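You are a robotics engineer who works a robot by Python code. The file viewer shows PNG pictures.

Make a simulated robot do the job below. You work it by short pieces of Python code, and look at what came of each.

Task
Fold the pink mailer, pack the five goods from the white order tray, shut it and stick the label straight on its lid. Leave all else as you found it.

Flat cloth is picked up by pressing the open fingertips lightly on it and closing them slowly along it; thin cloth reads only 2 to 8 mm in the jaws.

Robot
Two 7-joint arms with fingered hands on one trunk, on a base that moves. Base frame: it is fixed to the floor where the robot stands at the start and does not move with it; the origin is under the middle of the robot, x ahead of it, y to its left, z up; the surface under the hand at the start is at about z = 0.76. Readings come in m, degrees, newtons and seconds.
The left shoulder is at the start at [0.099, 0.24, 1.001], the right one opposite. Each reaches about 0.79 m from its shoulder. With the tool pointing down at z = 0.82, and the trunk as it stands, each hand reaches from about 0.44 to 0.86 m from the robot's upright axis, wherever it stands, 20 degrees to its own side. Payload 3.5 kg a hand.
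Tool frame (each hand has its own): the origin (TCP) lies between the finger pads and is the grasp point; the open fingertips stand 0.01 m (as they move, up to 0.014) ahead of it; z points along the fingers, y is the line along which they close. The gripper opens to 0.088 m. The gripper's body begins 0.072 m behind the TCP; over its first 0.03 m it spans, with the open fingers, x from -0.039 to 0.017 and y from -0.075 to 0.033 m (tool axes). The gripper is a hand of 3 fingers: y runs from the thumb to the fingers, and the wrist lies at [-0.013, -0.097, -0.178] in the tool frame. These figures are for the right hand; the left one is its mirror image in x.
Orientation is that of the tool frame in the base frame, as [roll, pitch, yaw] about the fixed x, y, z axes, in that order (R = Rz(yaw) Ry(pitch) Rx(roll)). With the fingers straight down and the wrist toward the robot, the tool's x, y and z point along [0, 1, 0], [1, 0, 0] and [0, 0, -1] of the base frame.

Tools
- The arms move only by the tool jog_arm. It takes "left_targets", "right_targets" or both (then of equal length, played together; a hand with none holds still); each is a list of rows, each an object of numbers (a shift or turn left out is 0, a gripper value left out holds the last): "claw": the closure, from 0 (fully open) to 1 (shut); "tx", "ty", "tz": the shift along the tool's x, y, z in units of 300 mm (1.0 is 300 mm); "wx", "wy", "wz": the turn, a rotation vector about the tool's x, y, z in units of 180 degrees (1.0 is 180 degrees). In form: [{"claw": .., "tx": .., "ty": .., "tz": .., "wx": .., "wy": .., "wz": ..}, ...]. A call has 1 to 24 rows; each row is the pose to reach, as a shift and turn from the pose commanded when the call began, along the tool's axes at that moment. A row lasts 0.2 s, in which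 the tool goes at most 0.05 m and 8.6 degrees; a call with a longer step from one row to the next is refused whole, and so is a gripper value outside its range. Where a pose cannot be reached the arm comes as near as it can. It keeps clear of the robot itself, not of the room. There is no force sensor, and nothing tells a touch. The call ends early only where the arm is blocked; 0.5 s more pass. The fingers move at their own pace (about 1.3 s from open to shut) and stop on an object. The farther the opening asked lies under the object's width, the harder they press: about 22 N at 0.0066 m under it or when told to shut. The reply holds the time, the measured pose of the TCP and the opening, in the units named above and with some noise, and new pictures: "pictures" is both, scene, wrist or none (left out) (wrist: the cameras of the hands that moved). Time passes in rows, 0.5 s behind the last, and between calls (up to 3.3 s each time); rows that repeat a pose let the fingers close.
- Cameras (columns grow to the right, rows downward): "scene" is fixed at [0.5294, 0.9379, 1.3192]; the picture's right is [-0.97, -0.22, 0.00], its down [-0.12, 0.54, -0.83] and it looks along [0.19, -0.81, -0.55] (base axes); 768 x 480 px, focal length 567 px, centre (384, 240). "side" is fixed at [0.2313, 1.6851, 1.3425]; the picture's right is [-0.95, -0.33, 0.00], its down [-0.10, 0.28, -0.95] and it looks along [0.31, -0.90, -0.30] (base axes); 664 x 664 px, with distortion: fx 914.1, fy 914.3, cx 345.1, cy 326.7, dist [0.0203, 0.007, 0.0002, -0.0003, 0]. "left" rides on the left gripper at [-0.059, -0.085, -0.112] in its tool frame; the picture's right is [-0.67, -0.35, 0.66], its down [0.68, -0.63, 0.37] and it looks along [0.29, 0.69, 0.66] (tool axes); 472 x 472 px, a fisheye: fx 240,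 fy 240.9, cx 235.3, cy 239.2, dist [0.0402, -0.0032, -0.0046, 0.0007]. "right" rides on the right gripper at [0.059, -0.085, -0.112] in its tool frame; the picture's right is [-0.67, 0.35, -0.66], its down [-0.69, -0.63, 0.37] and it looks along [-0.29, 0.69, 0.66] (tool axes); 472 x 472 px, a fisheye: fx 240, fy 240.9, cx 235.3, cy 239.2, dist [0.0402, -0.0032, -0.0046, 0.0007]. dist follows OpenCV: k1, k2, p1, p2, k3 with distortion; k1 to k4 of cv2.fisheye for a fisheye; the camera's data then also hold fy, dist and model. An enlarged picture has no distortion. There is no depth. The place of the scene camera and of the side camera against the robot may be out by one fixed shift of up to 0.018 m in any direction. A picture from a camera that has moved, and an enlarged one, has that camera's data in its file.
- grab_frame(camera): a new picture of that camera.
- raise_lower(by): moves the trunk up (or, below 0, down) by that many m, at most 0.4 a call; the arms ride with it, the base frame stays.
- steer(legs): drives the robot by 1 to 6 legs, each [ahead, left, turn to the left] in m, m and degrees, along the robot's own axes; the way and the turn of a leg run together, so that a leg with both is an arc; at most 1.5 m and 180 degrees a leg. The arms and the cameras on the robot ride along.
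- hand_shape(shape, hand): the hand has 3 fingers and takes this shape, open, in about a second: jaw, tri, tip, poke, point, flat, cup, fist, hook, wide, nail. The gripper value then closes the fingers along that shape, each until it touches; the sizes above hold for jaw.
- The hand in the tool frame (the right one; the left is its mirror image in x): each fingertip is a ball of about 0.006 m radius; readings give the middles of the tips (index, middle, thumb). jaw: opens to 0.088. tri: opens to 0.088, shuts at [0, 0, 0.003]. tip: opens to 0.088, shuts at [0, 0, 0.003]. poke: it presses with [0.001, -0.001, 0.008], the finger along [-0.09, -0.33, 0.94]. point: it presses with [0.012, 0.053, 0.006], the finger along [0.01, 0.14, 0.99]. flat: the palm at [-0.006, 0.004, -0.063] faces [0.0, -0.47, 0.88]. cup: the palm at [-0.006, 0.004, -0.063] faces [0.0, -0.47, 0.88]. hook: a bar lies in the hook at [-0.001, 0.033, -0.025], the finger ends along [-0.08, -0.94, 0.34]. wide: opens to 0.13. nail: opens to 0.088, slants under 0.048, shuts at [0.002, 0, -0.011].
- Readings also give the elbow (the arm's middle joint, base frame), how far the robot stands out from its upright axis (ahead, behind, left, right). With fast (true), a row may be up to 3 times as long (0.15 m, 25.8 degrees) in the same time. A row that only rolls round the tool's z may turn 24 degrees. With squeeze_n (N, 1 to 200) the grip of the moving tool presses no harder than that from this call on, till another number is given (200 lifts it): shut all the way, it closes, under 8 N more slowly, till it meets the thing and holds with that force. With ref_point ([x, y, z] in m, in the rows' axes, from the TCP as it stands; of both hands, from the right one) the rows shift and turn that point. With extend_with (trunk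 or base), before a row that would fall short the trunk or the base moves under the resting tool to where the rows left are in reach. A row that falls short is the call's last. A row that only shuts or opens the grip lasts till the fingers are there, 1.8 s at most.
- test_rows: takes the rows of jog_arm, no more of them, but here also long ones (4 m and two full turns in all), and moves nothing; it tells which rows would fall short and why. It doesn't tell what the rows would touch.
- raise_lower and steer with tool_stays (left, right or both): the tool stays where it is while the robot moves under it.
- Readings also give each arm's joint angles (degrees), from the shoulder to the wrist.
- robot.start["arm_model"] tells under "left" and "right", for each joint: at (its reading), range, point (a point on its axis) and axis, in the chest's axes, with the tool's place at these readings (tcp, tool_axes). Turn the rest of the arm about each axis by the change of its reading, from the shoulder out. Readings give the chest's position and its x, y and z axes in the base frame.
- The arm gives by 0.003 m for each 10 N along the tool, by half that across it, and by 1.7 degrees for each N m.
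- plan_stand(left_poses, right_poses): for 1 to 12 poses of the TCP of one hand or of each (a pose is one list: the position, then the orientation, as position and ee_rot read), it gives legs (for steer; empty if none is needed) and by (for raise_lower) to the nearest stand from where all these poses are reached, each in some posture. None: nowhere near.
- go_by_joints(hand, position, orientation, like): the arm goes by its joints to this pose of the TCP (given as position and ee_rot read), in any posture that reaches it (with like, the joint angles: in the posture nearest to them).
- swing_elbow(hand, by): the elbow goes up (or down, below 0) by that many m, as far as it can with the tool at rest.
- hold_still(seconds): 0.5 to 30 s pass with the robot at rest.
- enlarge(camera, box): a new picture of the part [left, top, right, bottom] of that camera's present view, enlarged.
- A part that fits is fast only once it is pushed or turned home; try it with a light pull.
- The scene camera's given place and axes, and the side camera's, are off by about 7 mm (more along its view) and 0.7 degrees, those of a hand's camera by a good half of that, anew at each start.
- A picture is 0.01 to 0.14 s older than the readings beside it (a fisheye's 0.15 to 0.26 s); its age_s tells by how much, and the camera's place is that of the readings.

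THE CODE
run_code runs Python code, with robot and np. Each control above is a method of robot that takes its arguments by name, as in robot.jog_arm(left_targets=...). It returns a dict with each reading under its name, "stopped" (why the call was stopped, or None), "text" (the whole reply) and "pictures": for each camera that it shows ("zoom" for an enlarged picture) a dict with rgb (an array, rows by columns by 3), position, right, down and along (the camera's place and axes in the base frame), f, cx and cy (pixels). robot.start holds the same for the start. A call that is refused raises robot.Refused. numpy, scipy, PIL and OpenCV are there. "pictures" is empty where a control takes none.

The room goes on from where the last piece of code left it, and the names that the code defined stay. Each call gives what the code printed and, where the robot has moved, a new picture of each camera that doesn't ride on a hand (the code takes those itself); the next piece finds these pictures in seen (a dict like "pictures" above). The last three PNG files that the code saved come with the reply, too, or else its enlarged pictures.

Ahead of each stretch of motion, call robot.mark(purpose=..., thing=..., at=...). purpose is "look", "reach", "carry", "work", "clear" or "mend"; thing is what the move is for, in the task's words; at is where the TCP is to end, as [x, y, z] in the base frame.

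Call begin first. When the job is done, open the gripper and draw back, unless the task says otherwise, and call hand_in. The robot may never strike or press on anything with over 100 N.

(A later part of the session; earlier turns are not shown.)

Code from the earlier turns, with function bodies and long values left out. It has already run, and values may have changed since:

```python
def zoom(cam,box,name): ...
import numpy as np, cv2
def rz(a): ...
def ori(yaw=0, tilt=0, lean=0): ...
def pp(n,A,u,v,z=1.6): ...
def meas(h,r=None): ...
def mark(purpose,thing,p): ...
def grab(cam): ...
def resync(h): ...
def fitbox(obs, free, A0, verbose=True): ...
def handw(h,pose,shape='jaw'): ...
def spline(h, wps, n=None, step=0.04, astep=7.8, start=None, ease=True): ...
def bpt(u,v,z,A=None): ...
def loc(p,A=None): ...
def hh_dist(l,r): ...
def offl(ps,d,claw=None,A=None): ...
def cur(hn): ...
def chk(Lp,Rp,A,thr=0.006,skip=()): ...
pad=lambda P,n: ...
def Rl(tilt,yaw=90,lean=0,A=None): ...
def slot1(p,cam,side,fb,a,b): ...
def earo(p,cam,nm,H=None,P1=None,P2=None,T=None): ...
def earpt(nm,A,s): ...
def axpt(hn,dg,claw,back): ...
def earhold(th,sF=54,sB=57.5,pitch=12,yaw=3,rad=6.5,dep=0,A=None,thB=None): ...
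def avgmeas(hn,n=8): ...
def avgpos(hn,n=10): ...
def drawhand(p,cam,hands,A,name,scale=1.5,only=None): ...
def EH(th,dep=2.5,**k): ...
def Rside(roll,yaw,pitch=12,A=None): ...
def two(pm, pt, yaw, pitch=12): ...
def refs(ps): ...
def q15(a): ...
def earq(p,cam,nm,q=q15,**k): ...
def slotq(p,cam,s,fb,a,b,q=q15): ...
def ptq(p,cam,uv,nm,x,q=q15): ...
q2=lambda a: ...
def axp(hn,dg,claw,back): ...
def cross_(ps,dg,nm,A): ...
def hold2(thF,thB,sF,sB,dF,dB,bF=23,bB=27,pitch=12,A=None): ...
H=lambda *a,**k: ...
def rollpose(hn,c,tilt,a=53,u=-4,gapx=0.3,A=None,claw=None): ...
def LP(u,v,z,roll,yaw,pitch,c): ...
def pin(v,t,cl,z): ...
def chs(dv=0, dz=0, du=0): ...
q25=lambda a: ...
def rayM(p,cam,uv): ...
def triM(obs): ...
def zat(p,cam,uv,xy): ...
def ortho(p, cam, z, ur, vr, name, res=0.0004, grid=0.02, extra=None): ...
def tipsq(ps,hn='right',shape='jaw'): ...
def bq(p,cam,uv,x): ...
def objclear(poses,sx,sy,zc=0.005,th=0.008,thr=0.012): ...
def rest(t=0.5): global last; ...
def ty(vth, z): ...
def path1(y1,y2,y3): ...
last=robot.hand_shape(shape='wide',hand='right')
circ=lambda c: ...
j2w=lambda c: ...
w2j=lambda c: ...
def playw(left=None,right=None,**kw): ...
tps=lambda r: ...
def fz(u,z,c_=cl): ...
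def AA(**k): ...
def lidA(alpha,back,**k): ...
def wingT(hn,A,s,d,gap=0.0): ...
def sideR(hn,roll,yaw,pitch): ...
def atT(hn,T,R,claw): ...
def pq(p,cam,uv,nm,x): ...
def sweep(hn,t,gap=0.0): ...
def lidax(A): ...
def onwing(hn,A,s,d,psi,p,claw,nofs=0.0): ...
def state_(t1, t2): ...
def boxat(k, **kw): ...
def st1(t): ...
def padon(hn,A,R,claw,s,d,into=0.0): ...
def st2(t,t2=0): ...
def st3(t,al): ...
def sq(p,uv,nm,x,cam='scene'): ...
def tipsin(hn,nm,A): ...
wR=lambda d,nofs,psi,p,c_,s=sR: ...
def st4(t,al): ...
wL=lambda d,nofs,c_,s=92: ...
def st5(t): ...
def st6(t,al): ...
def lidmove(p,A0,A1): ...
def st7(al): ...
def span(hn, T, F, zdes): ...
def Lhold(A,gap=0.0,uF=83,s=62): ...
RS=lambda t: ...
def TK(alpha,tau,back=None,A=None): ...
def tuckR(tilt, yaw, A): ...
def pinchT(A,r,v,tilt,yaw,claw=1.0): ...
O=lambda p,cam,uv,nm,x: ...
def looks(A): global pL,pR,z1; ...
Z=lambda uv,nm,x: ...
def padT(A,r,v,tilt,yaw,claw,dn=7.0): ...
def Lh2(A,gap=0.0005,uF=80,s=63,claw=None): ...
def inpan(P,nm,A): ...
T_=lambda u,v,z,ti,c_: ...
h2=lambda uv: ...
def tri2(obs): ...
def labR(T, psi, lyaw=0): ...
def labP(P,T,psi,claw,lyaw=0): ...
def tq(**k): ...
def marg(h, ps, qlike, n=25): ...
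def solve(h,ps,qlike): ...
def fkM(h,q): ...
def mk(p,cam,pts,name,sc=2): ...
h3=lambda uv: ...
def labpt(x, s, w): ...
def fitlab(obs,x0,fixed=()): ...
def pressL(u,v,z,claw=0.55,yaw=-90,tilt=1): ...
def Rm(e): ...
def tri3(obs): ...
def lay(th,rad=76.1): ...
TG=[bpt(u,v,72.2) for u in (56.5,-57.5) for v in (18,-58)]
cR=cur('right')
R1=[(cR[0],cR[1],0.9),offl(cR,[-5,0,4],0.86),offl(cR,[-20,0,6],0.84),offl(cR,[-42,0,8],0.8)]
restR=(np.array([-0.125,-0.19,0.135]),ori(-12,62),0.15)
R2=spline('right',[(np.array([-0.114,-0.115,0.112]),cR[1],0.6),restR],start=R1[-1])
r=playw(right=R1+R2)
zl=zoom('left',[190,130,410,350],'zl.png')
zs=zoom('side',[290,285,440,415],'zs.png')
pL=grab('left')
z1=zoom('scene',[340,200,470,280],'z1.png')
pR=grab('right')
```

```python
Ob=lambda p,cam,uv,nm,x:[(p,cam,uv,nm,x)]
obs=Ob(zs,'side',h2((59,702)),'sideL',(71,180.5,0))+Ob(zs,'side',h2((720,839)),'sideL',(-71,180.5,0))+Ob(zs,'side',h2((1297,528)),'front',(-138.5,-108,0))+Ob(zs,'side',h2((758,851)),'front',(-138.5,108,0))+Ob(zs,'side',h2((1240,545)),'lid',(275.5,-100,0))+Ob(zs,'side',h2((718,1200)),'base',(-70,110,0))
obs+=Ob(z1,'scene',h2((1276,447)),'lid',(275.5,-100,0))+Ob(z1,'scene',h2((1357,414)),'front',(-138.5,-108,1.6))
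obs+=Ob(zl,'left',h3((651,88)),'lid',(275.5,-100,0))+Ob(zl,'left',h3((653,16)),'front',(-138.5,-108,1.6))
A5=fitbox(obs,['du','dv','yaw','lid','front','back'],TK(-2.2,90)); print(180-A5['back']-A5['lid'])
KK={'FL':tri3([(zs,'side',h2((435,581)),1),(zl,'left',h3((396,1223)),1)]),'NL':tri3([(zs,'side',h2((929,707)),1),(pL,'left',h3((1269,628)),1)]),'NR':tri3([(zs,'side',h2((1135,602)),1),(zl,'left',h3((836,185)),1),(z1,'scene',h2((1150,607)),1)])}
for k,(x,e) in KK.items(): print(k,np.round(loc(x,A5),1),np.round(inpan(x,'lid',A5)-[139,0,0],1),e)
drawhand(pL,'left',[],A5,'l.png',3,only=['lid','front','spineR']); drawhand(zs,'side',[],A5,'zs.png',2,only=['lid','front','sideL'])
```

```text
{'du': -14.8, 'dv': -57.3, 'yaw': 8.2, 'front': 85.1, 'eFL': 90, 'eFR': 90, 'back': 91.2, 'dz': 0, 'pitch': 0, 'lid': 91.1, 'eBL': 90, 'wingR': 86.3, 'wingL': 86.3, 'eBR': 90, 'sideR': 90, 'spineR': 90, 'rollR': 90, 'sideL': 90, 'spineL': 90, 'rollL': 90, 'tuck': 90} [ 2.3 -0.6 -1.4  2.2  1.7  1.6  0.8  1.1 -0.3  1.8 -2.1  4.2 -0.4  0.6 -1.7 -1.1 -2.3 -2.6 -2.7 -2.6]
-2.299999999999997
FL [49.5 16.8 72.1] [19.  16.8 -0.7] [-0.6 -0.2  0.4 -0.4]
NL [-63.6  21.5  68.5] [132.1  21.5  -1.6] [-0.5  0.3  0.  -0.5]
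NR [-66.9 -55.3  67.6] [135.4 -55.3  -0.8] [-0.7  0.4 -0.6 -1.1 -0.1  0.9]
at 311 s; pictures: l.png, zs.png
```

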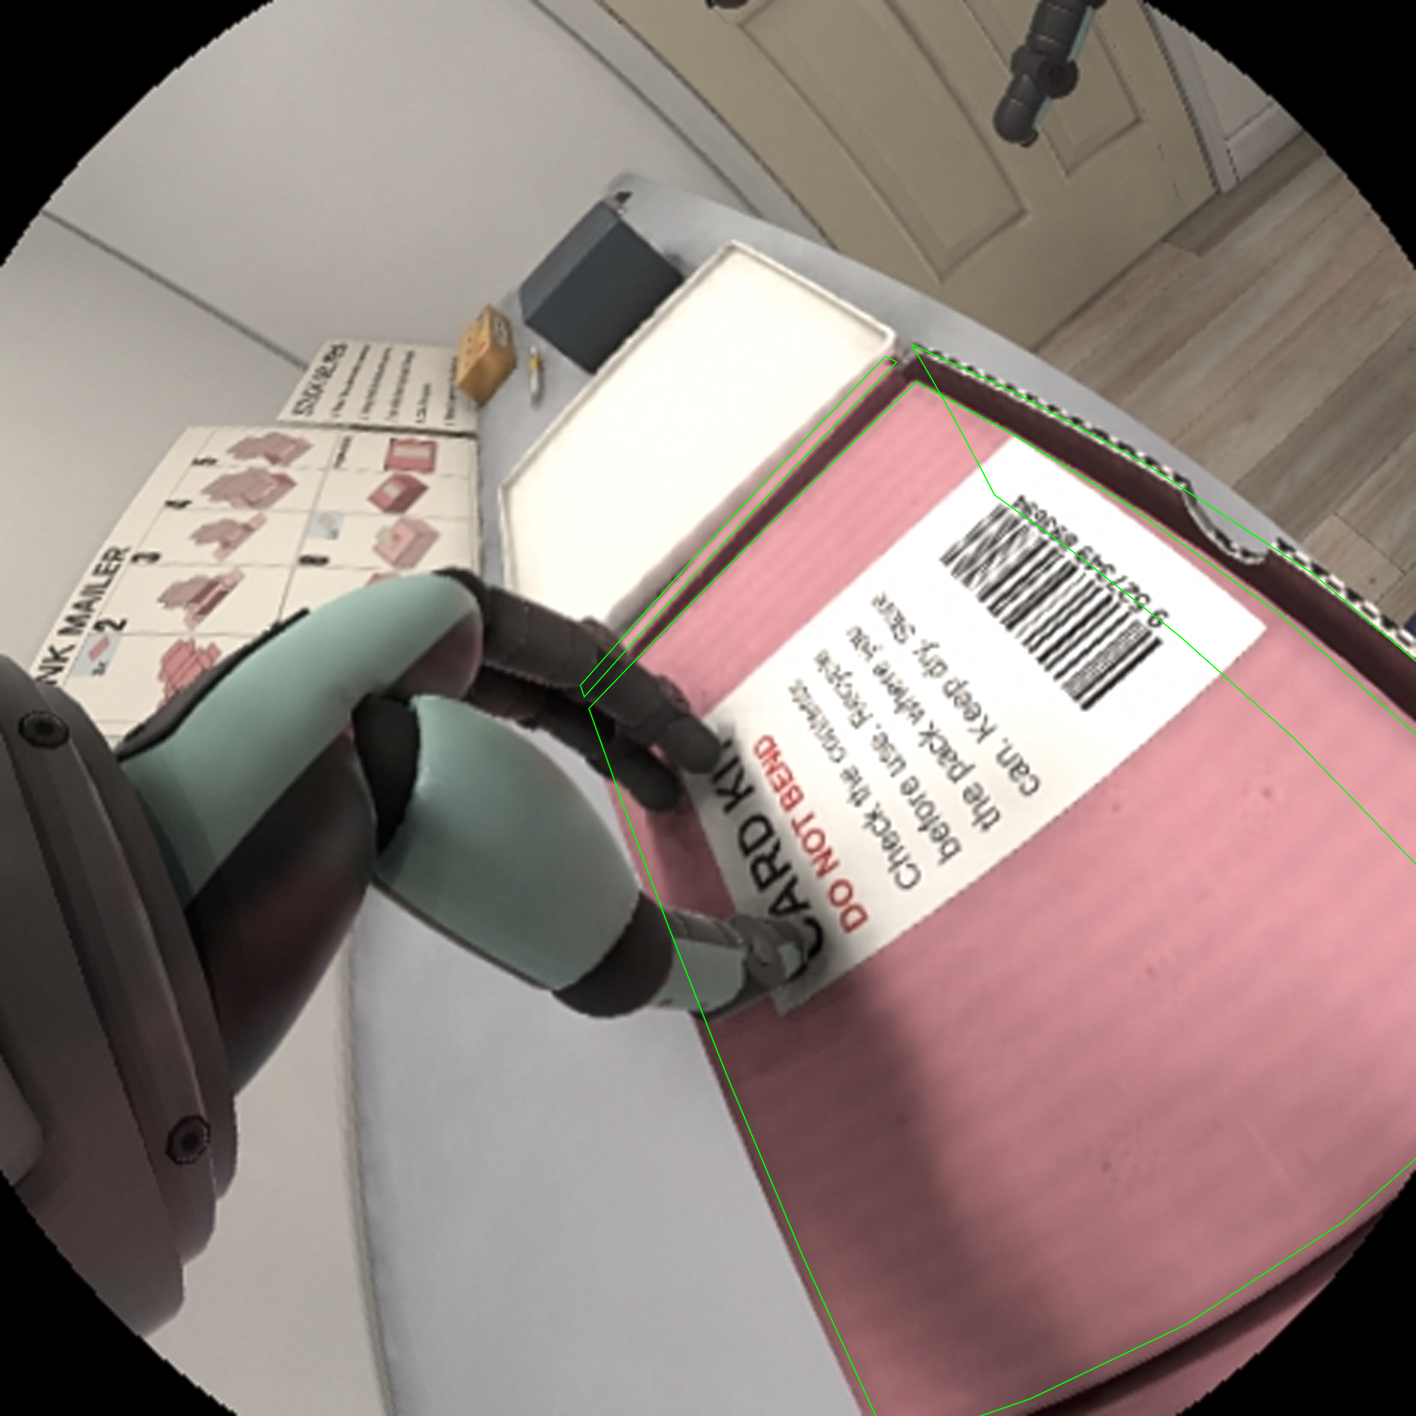

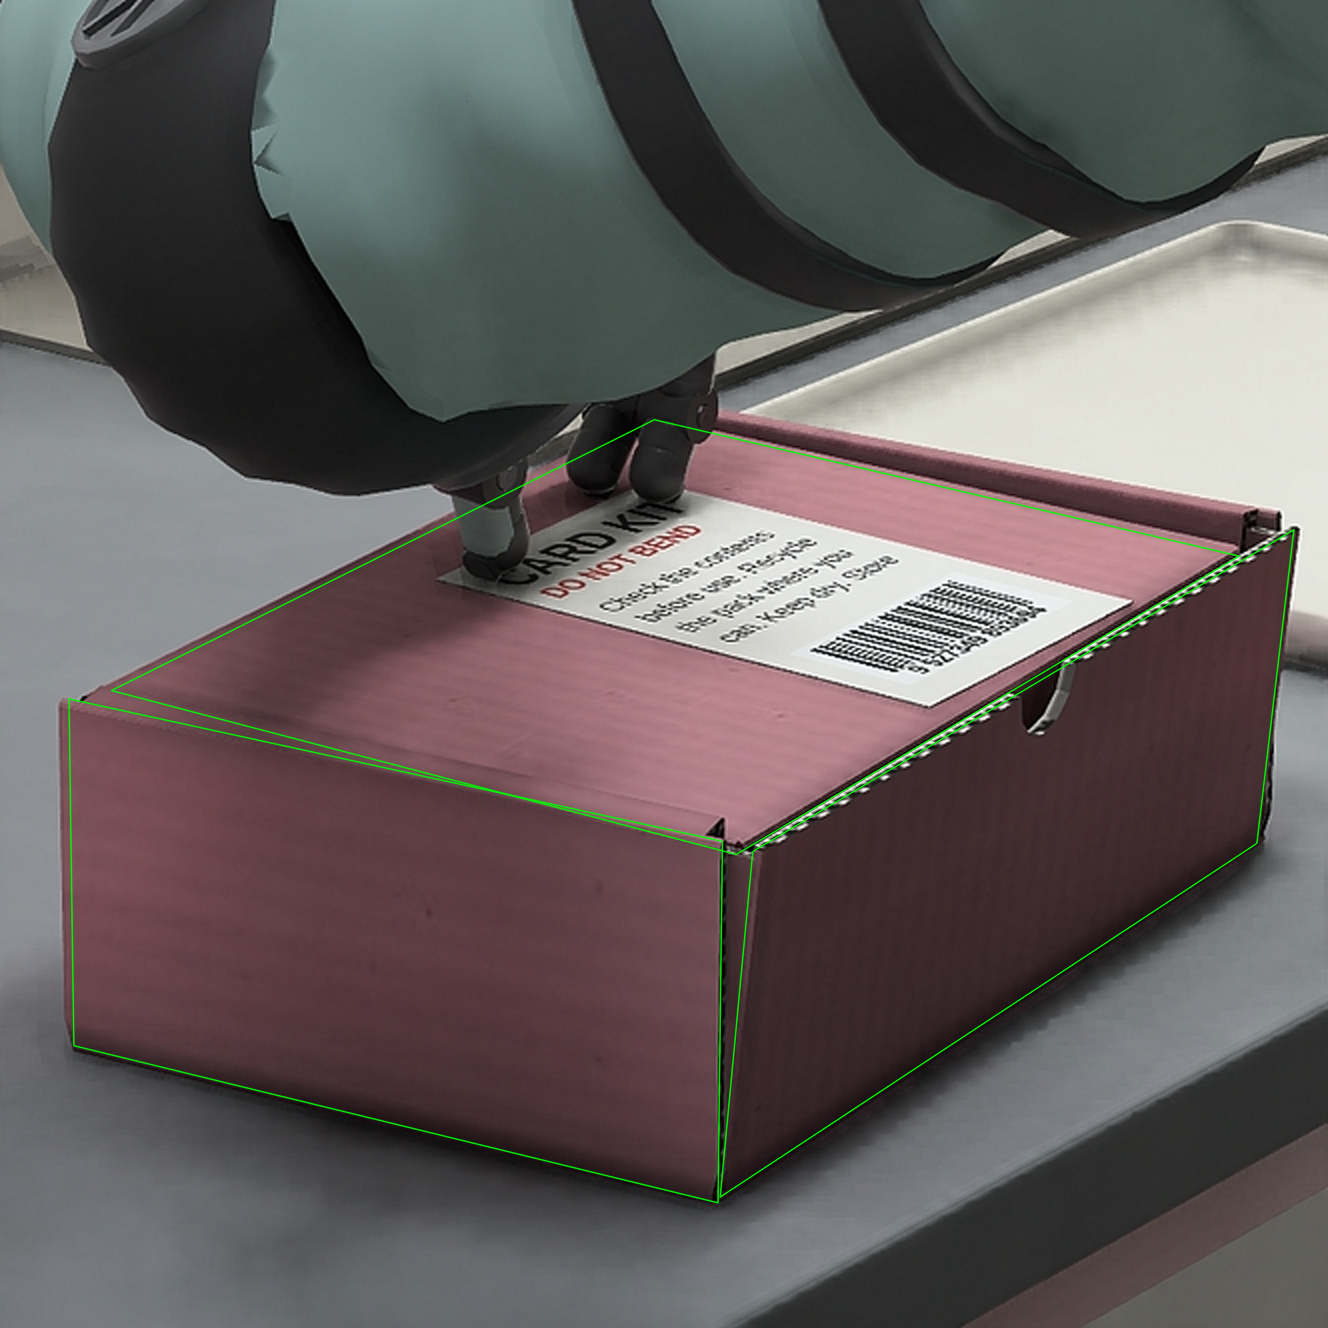

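```python
B=dict(A5); resync('right'); cR=cur('right'); cL=cur('left')
brk=lambda z:(bpt(-14,-84,z),tuckR(27,-12,B),1.0)
Rp=spline('right',[(bpt(-50,-98,122),tuckR(40,-14,B),0.85),brk(96)],step=0.035)+[brk(84),brk(77),brk(74)]
chk(None,Rp,B,thr=0.012); print(tq(right=Rp)); print([round(x[2],2) for x in Rp])
print(np.round(loc(cL[0]),1),np.round(loc(meas('left')[0]),1),[np.round(loc(meas('left')[0]+meas('left')[1]@np.array(t)),1) for t in last['left_fingertips']])
```

```text
0 L [ 44 -18  77] back:mid_tip 8 lid:mid_tip -3 | R [-115 -117  136]  | 
1 L [ 44 -18  77]  | R [-101 -113  134]  | 
2 L [ 44 -18  77]  | R [ -86 -109  131]  | 
3 L [ 44 -18  77]  | R [ -69 -104  128]  | 
4 L [ 44 -18  77]  | R [-52 -99 123]  | 
5 L [ 44 -18  77]  | R [-34 -92 113]  | 
6 L [ 44 -18  77]  | R [-14 -84  96]  | 
7 L [ 44 -18  77]  | R [-14 -84  84] lid:th_tip 3 wingR:th_tip 11 spineR:mid_tip 11 rollR:mid_tip 11 | (29, 'ix_prox', 'ix_prox')
8 L [ 44 -18  77]  | R [-14 -84  77] lid:th_tip -4 wingR:mid_tip 6 sideR:mid_tip 11 spineR:mid_tip 6 rollR:mid_tip 6 | (29, 'ix_prox', 'ix_prox')
9 L [ 44 -18  77]  | R [-14 -84  74] lid:th_tip -6 wingR:mid_tip 4 sideR:mid_tip 10 spineR:mid_tip 5 rollR:mid_tip 4 | (29, 'ix_prox', 'ix_prox')
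every row is in reach
[0.32, 0.47, 0.61, 0.73, 0.84, 0.93, 1.0, 1.0, 1.0, 1.0]
[ 44.3 -18.3  77. ] [ 43.4 -19.6  79.9] [array([ 37.3, -45.4,  77.8]), array([ 52.3, -45.5,  76.6]), array([43.6,  7.3, 77.1])]
at 311 s; pictures: scene, side
```

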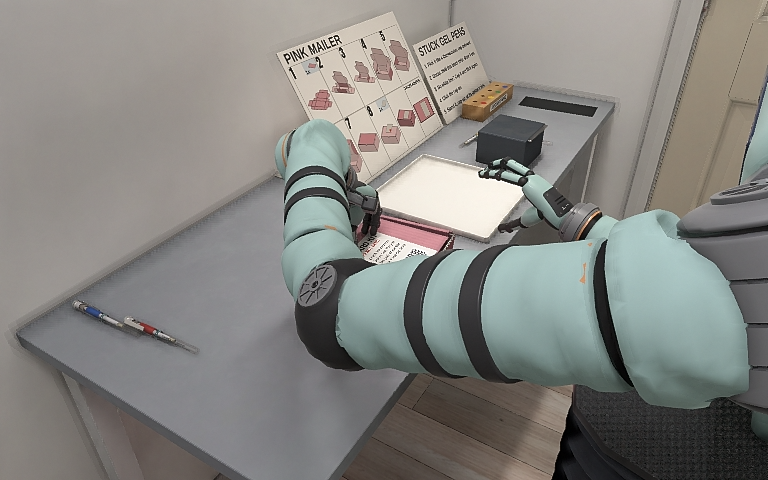

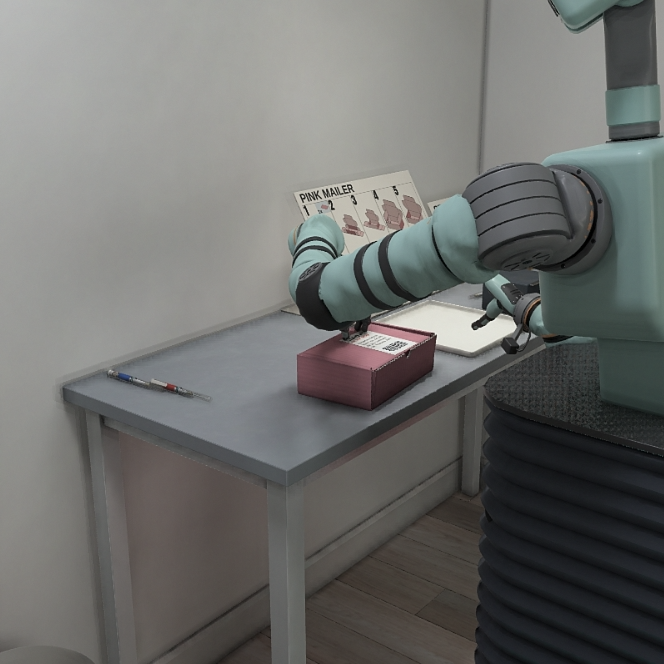

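```python
brk=lambda z:(bpt(-14,-82,z),tuckR(27,-12,B),1.0)
Rp=spline('right',[(bpt(-50,-98,122),tuckR(40,-14,B),0.95),brk(96)],step=0.035)+[brk(85),brk(78),brk(74.5)]
mark('reach','pink mailer (steady it)',Rp[-1][0])
r=playw(right=Rp)
print([np.round(loc(meas('right')[0]+meas('right')[1]@np.array(t)),1) for t in last['right_fingertips']])
zs0=zoom('side',[290,285,440,415],'zs0.png'); zl0=zoom('left',[190,130,430,370],'zl0.png')
def drag(s): 
    q=offl(cL,[9.5*s,1*s,1.6]); return (q[0],rz(2.4*s)@q[1],q[2])
Lp=[drag(0),drag(0.33),drag(0.67),drag(1),drag(1)]
mark('work','label (check that it holds)',Lp[-1][0])
r=playw(left=Lp)
print([np.round(loc(meas('left')[0]+meas('left')[1]@np.array(t)),1) for t in last['left_fingertips']])
LK=[KK[k][0] for k in KK]+[pp('lid',B,275.5,-100,0),pp('sideL',B,-71,180.5,0)]
zl=zoom('left',[190,130,430,370],'zl.png'); mk(zl,'left',LK,'zl.png',3)
zs=zoom('side',[290,285,440,415],'zs.png'); mk(zs0,'side',LK,'zs0.png',2); mk(zs,'side',LK,'zs.png',2)
```

```text
left p [ 31.7 -70.1  80.8] dev [ 0.1 -1.   3.8] rot dev 0.3 w 0.0385 q [68.0, 16.1, -47.1, 63.8, 95.4, -75.5, -15.0] elb [-0.18  0.23  0.25] 
    tips [[30.7, -95.1, 77.7], [44.2, -94.5, 77.5], [29.8, -44.2, 78.0]]
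right p [ -18.4 -138.3   76.6] dev [-1.4  2.2  2.1] rot dev 0.2 w 0.0 q [22.5, 26.4, -38.1, 119.8, 2.6, -86.1, 69.3] elb [-0.36 -0.35  0.11] 
    tips [[-13.2, -133.7, 73.5], [-14.1, -147.1, 76.5], [-18.3, -140.2, 75.9]]
[array([ -9.3, -75.8,  73.5]), array([-12.1, -89. ,  76.5]), array([-15.3, -81.5,  75.9])]
left p [ 40.1 -69.7  80.2] dev [-0.9 -2.9  1.6] rot dev 0.3 w 0.0402 q [68.5, 15.7, -46.8, 62.2, 94.6, -74.4, -14.2] elb [-0.18  0.23  0.25] 
    tips [[40.1, -94.7, 77.2], [53.5, -93.6, 77.0], [32.7, -43.2, 76.8]]
right p [ -17.2 -138.3   75.6] dev [-0.2  2.2  1.1] rot dev 0.3 w 0.0 q [22.5, 26.4, -38.1, 119.8, 2.5, -85.9, 69.4] elb [-0.36 -0.35  0.11] 
    tips [[-16.1, -134.2, 72.5], [-11.6, -148.5, 75.8], [-16.2, -141.7, 75.2]]
[array([ 49. , -44.9,  77.2]), array([ 62.4, -45.6,  77. ]), array([49. ,  7.2, 76.8])]
at 315 s; pictures: scene, side, zl.png, zs0.png, zs.png
```

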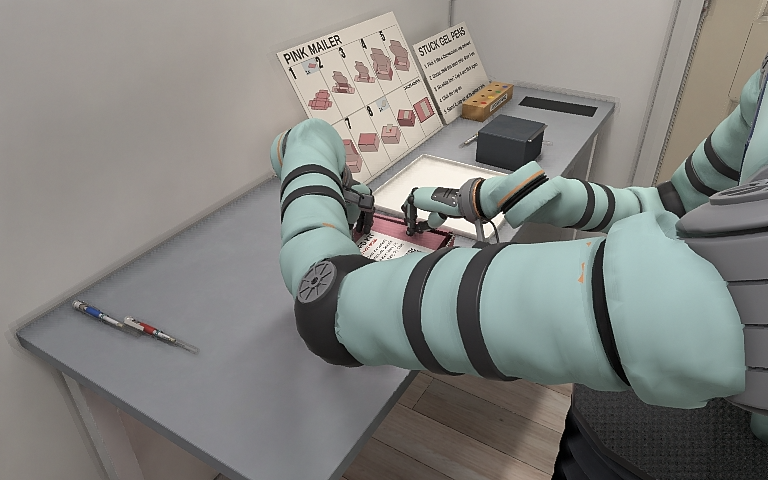

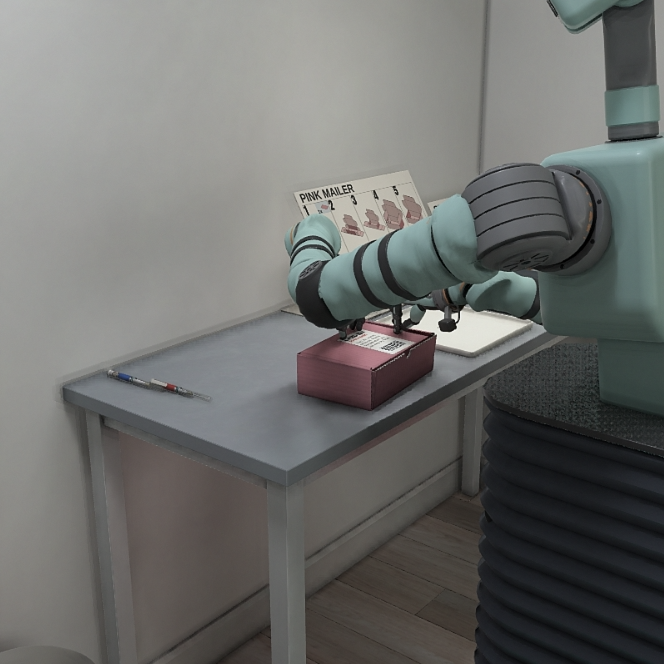

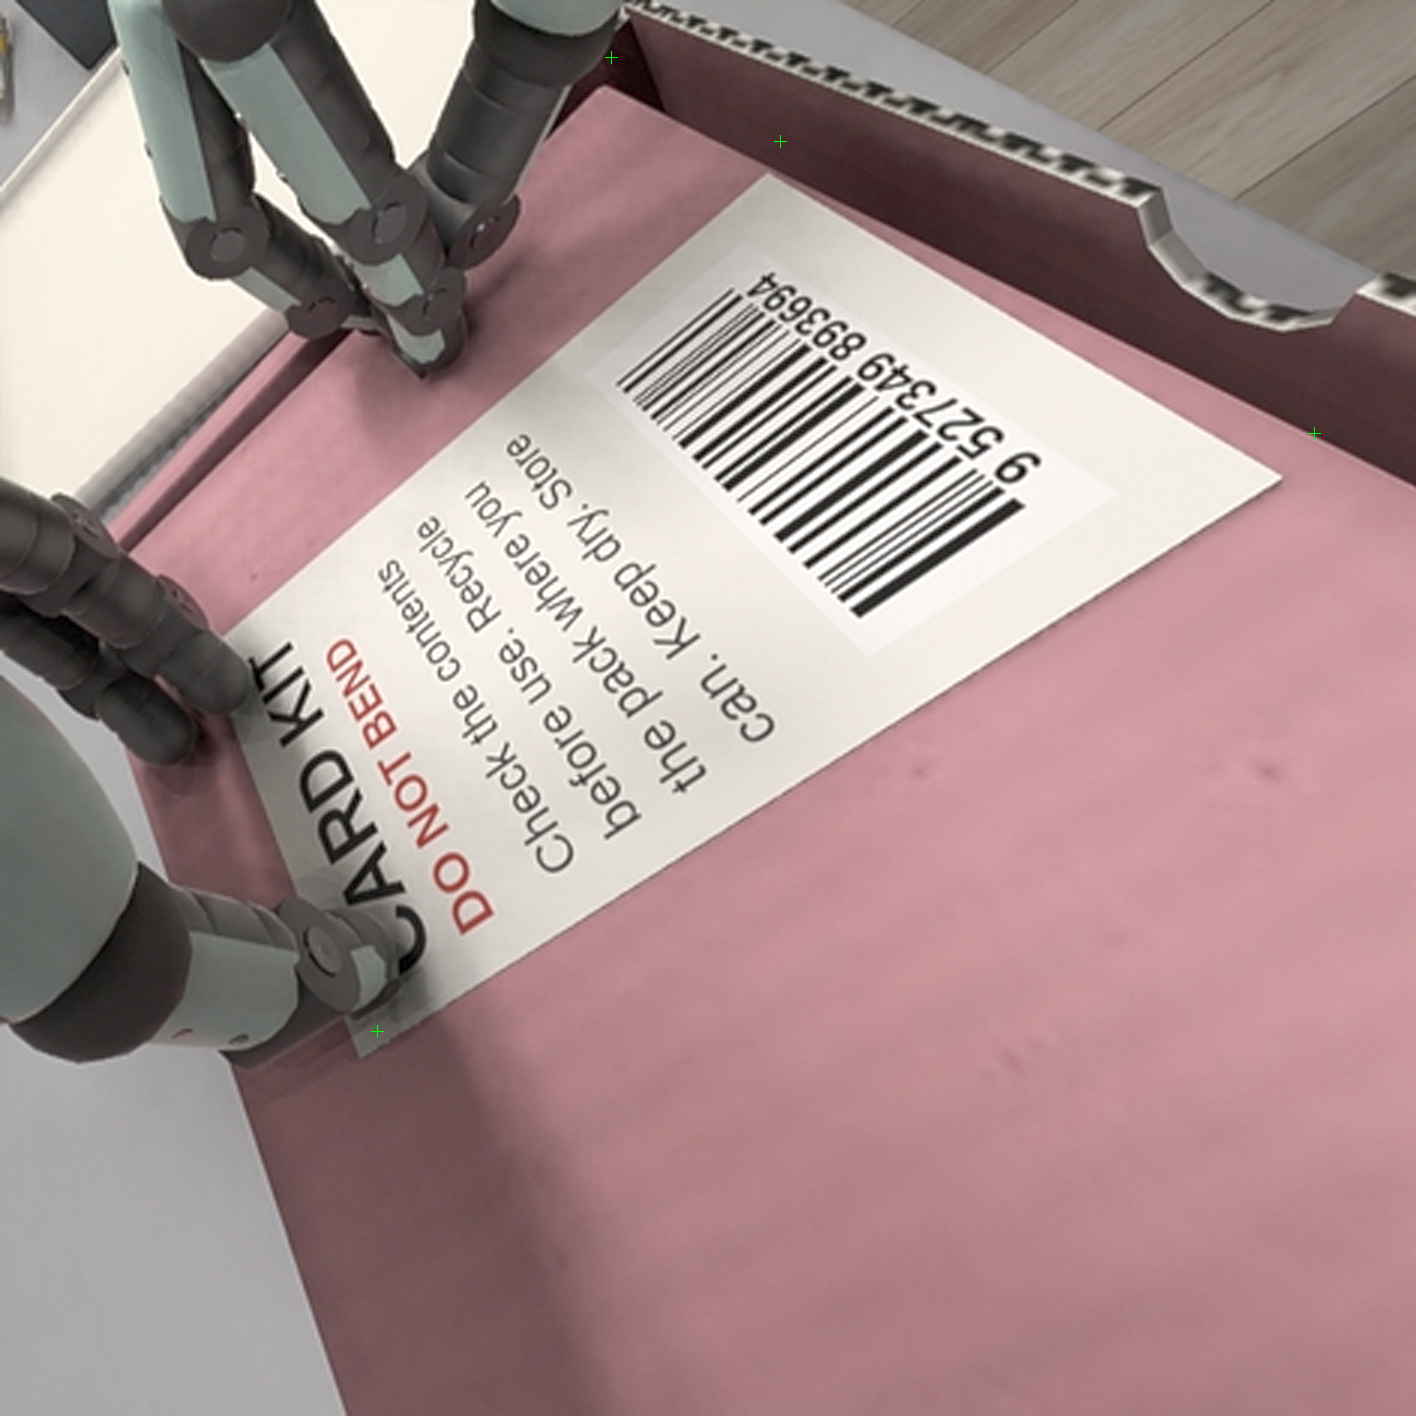

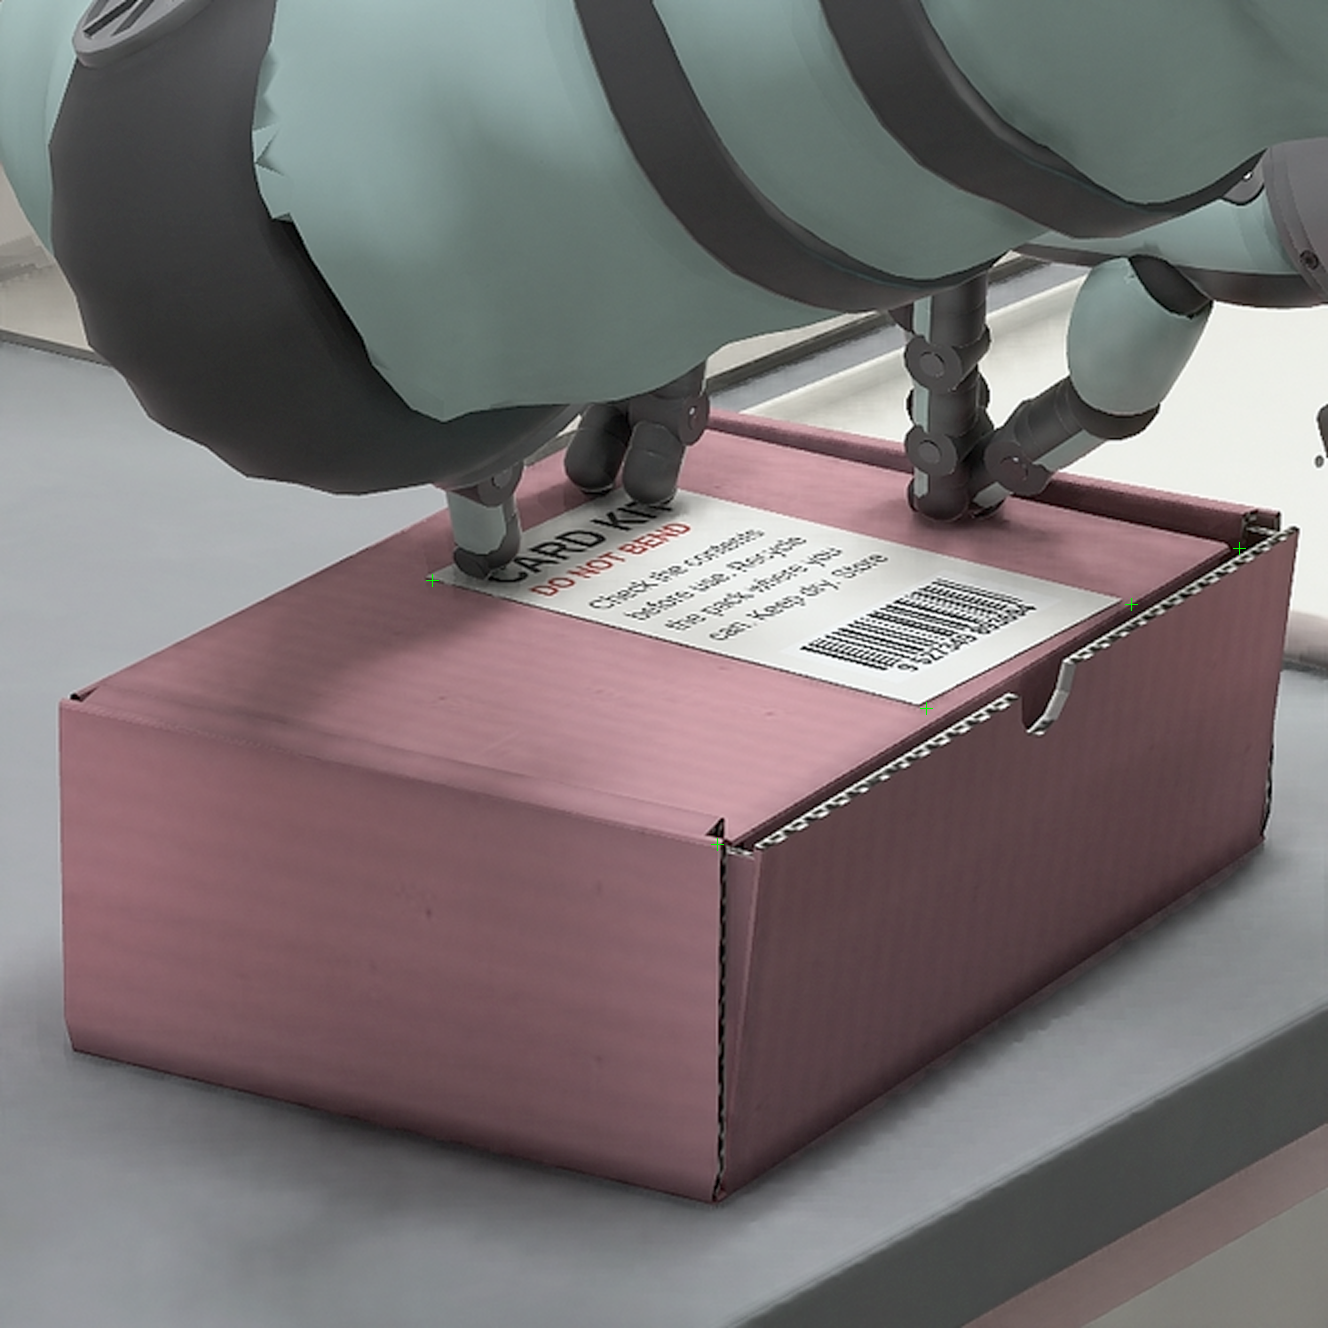

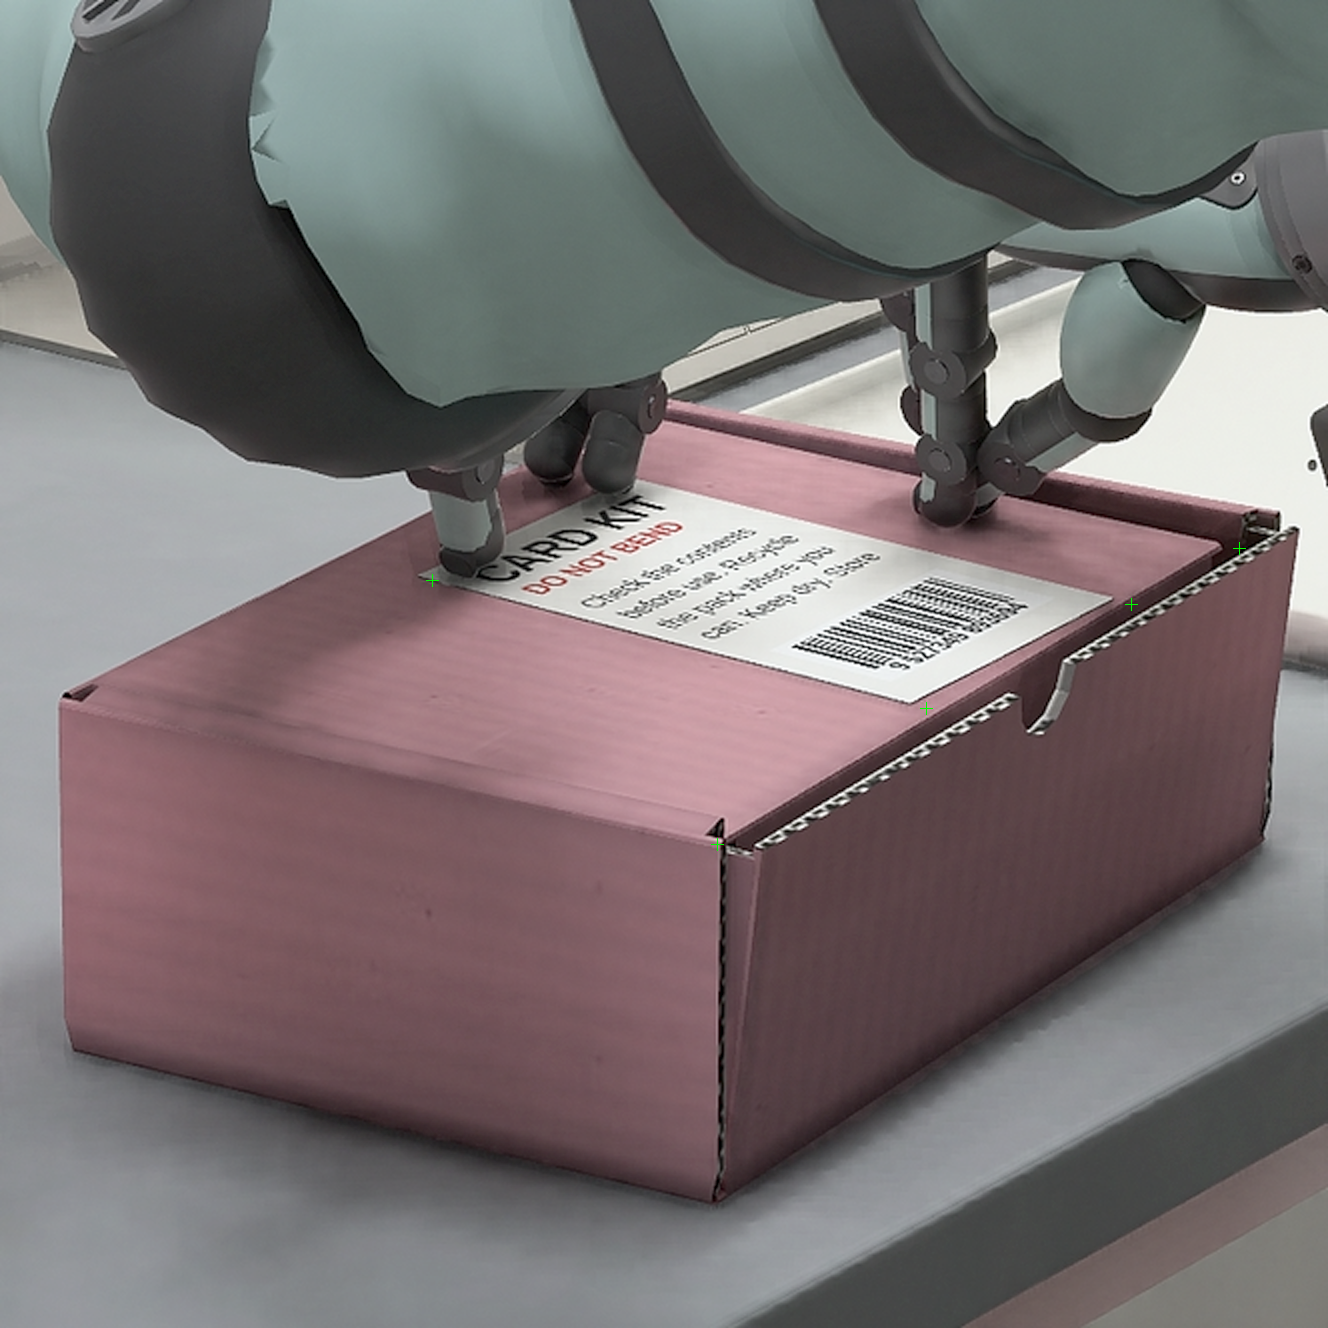

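```python
cR=cur('right'); resync('left'); cL=cur('left')
R1=[offl(cR,[-2.5,0,0]),offl(cR,[-5,0,0]),offl(cR,[-6,0,10]),]
restR=(np.array([-0.13,-0.22,0.15]),ori(-8,48),0.0)
R2=spline('right',[(bpt(-35,-105,118),tuckR(32,-12,B),0.85),restR],start=R1[-1],step=0.04)
L1=[offl(cL,[0,0,7]),pressL(40,-20.5,89),pressL(32,-20.5,88)]
Rp=R1+R2; 
chk(L1,Rp,B,thr=0.008); print(tq(left=pad(L1,len(Rp)),right=Rp),[round(x[2],2) for x in Rp])
```

```text
0 L [ 53 -20  87] lid:ix_tip 7 | R [-16 -82  74] lid:th_tip -6 wingR:mid_tip 5 spineR:mid_tip 7 rollR:mid_tip 6 | 
1 L [ 39 -21  92]  | R [-19 -82  74] lid:th_tip -6 wingR:mid_tip 5 spineR:mid_tip 7 rollR:mid_tip 6 | (28, 'ix_midl', 'ix_prox')
2 L [ 31 -21  91]  | R [-20 -82  84] lid:th_tip 4 | (20, 'ix_prox', 'ix_prox')
3 L [ 31 -21  91]  | R [ -33 -103  116]  | 
4 L [ 31 -21  91]  | R [ -48 -116  127]  | 
5 L [ 31 -21  91]  | R [ -63 -127  135]  | 
6 L [ 31 -21  91]  | R [ -80 -136  142]  | 
7 L [ 31 -21  91]  | R [ -98 -142  146]  | 
8 L [ 31 -21  91]  | R [-117 -145  149]  | 
9 L [ 31 -21  91]  | R [-137 -145  150]  | 
every row is in reach [1.0, 1.0, 1.0, 0.87, 0.73, 0.59, 0.45, 0.3, 0.15, -0.0]
at 315 s; pictures: scene, side
```

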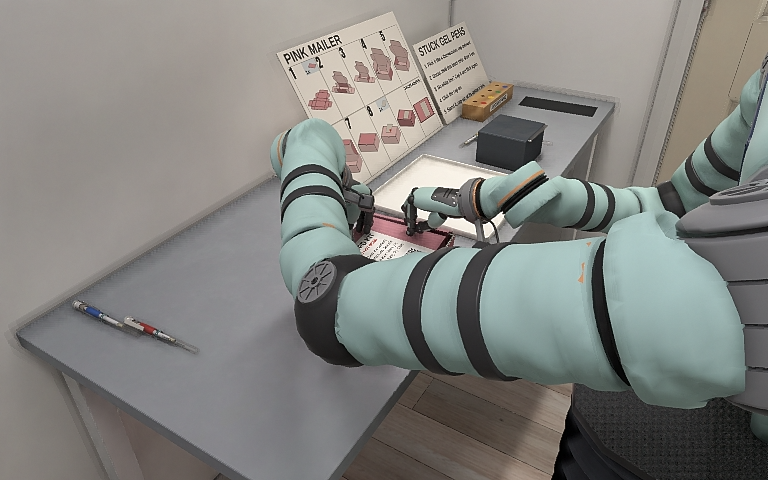

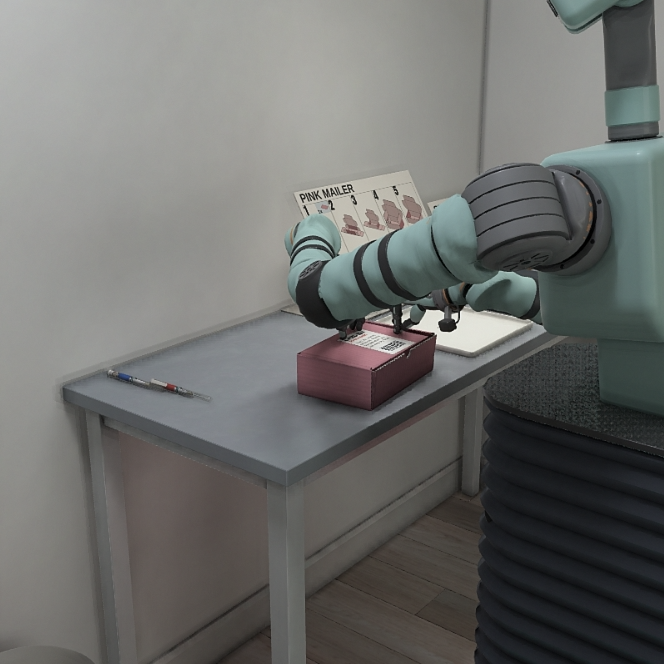

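```python
Lp=[offl(cL,[-2.5,0,0]),offl(cL,[-5,0,0]),offl(cL,[-6,0,8]),pressL(39,-20.5,88),pressL(30,-20.5,84),pressL(29,-20.5,78),pressL(29,-20.5,74.5),pressL(29,-20.5,73.3),pressL(29,-20.5,73.3),pressL(29,-20.5,73.3)]
print(len(Lp),len(Rp))
mark('work','label (press on)',Lp[-1][0])
r=playw(left=Lp,right=Rp)
print([np.round(loc(meas('left')[0]+meas('left')[1]@np.array(t)),1) for t in last['left_fingertips']])
zl=zoom('left',[190,130,430,370],'zl.png'); mk(zl,'left',LK,'zl.png',3)
zs=zoom('side',[290,285,440,415],'zs.png'); mk(zs,'side',LK,'zs.png',2)
```

```text
10 10
left p [ 17.  -72.3  80. ] dev [1.1 1.7 4.2] rot dev 0.3 w 0.0389 q [66.6, 17.3, -47.8, 68.6, 94.4, -75.7, -12.2] elb [-0.18  0.24  0.24] 
    tips [[15.8, -97.6, 77.7], [29.8, -94.9, 77.0], [14.3, -45.2, 77.3]]
right p [-128.3 -219.4  148.6] dev [ 1.7  0.6 -1.4] rot dev 0.2 w 0.0868 q [-20.3, 6.9, -20.3, 144.1, -30.6, -43.3, 46.7] elb [-0.59 -0.27  0.1 ] 
    tips [[-94.0, -218.8, 182.3], [-94.9, -234.4, 183.6], [-159.6, -214.7, 111.3]]
[array([ 24.5, -44.3,  77.7]), array([ 38.8, -43.5,  77. ]), array([30.6,  7.8, 77.3])]
at 318 s; pictures: scene, side, zl.png, zs.png
```

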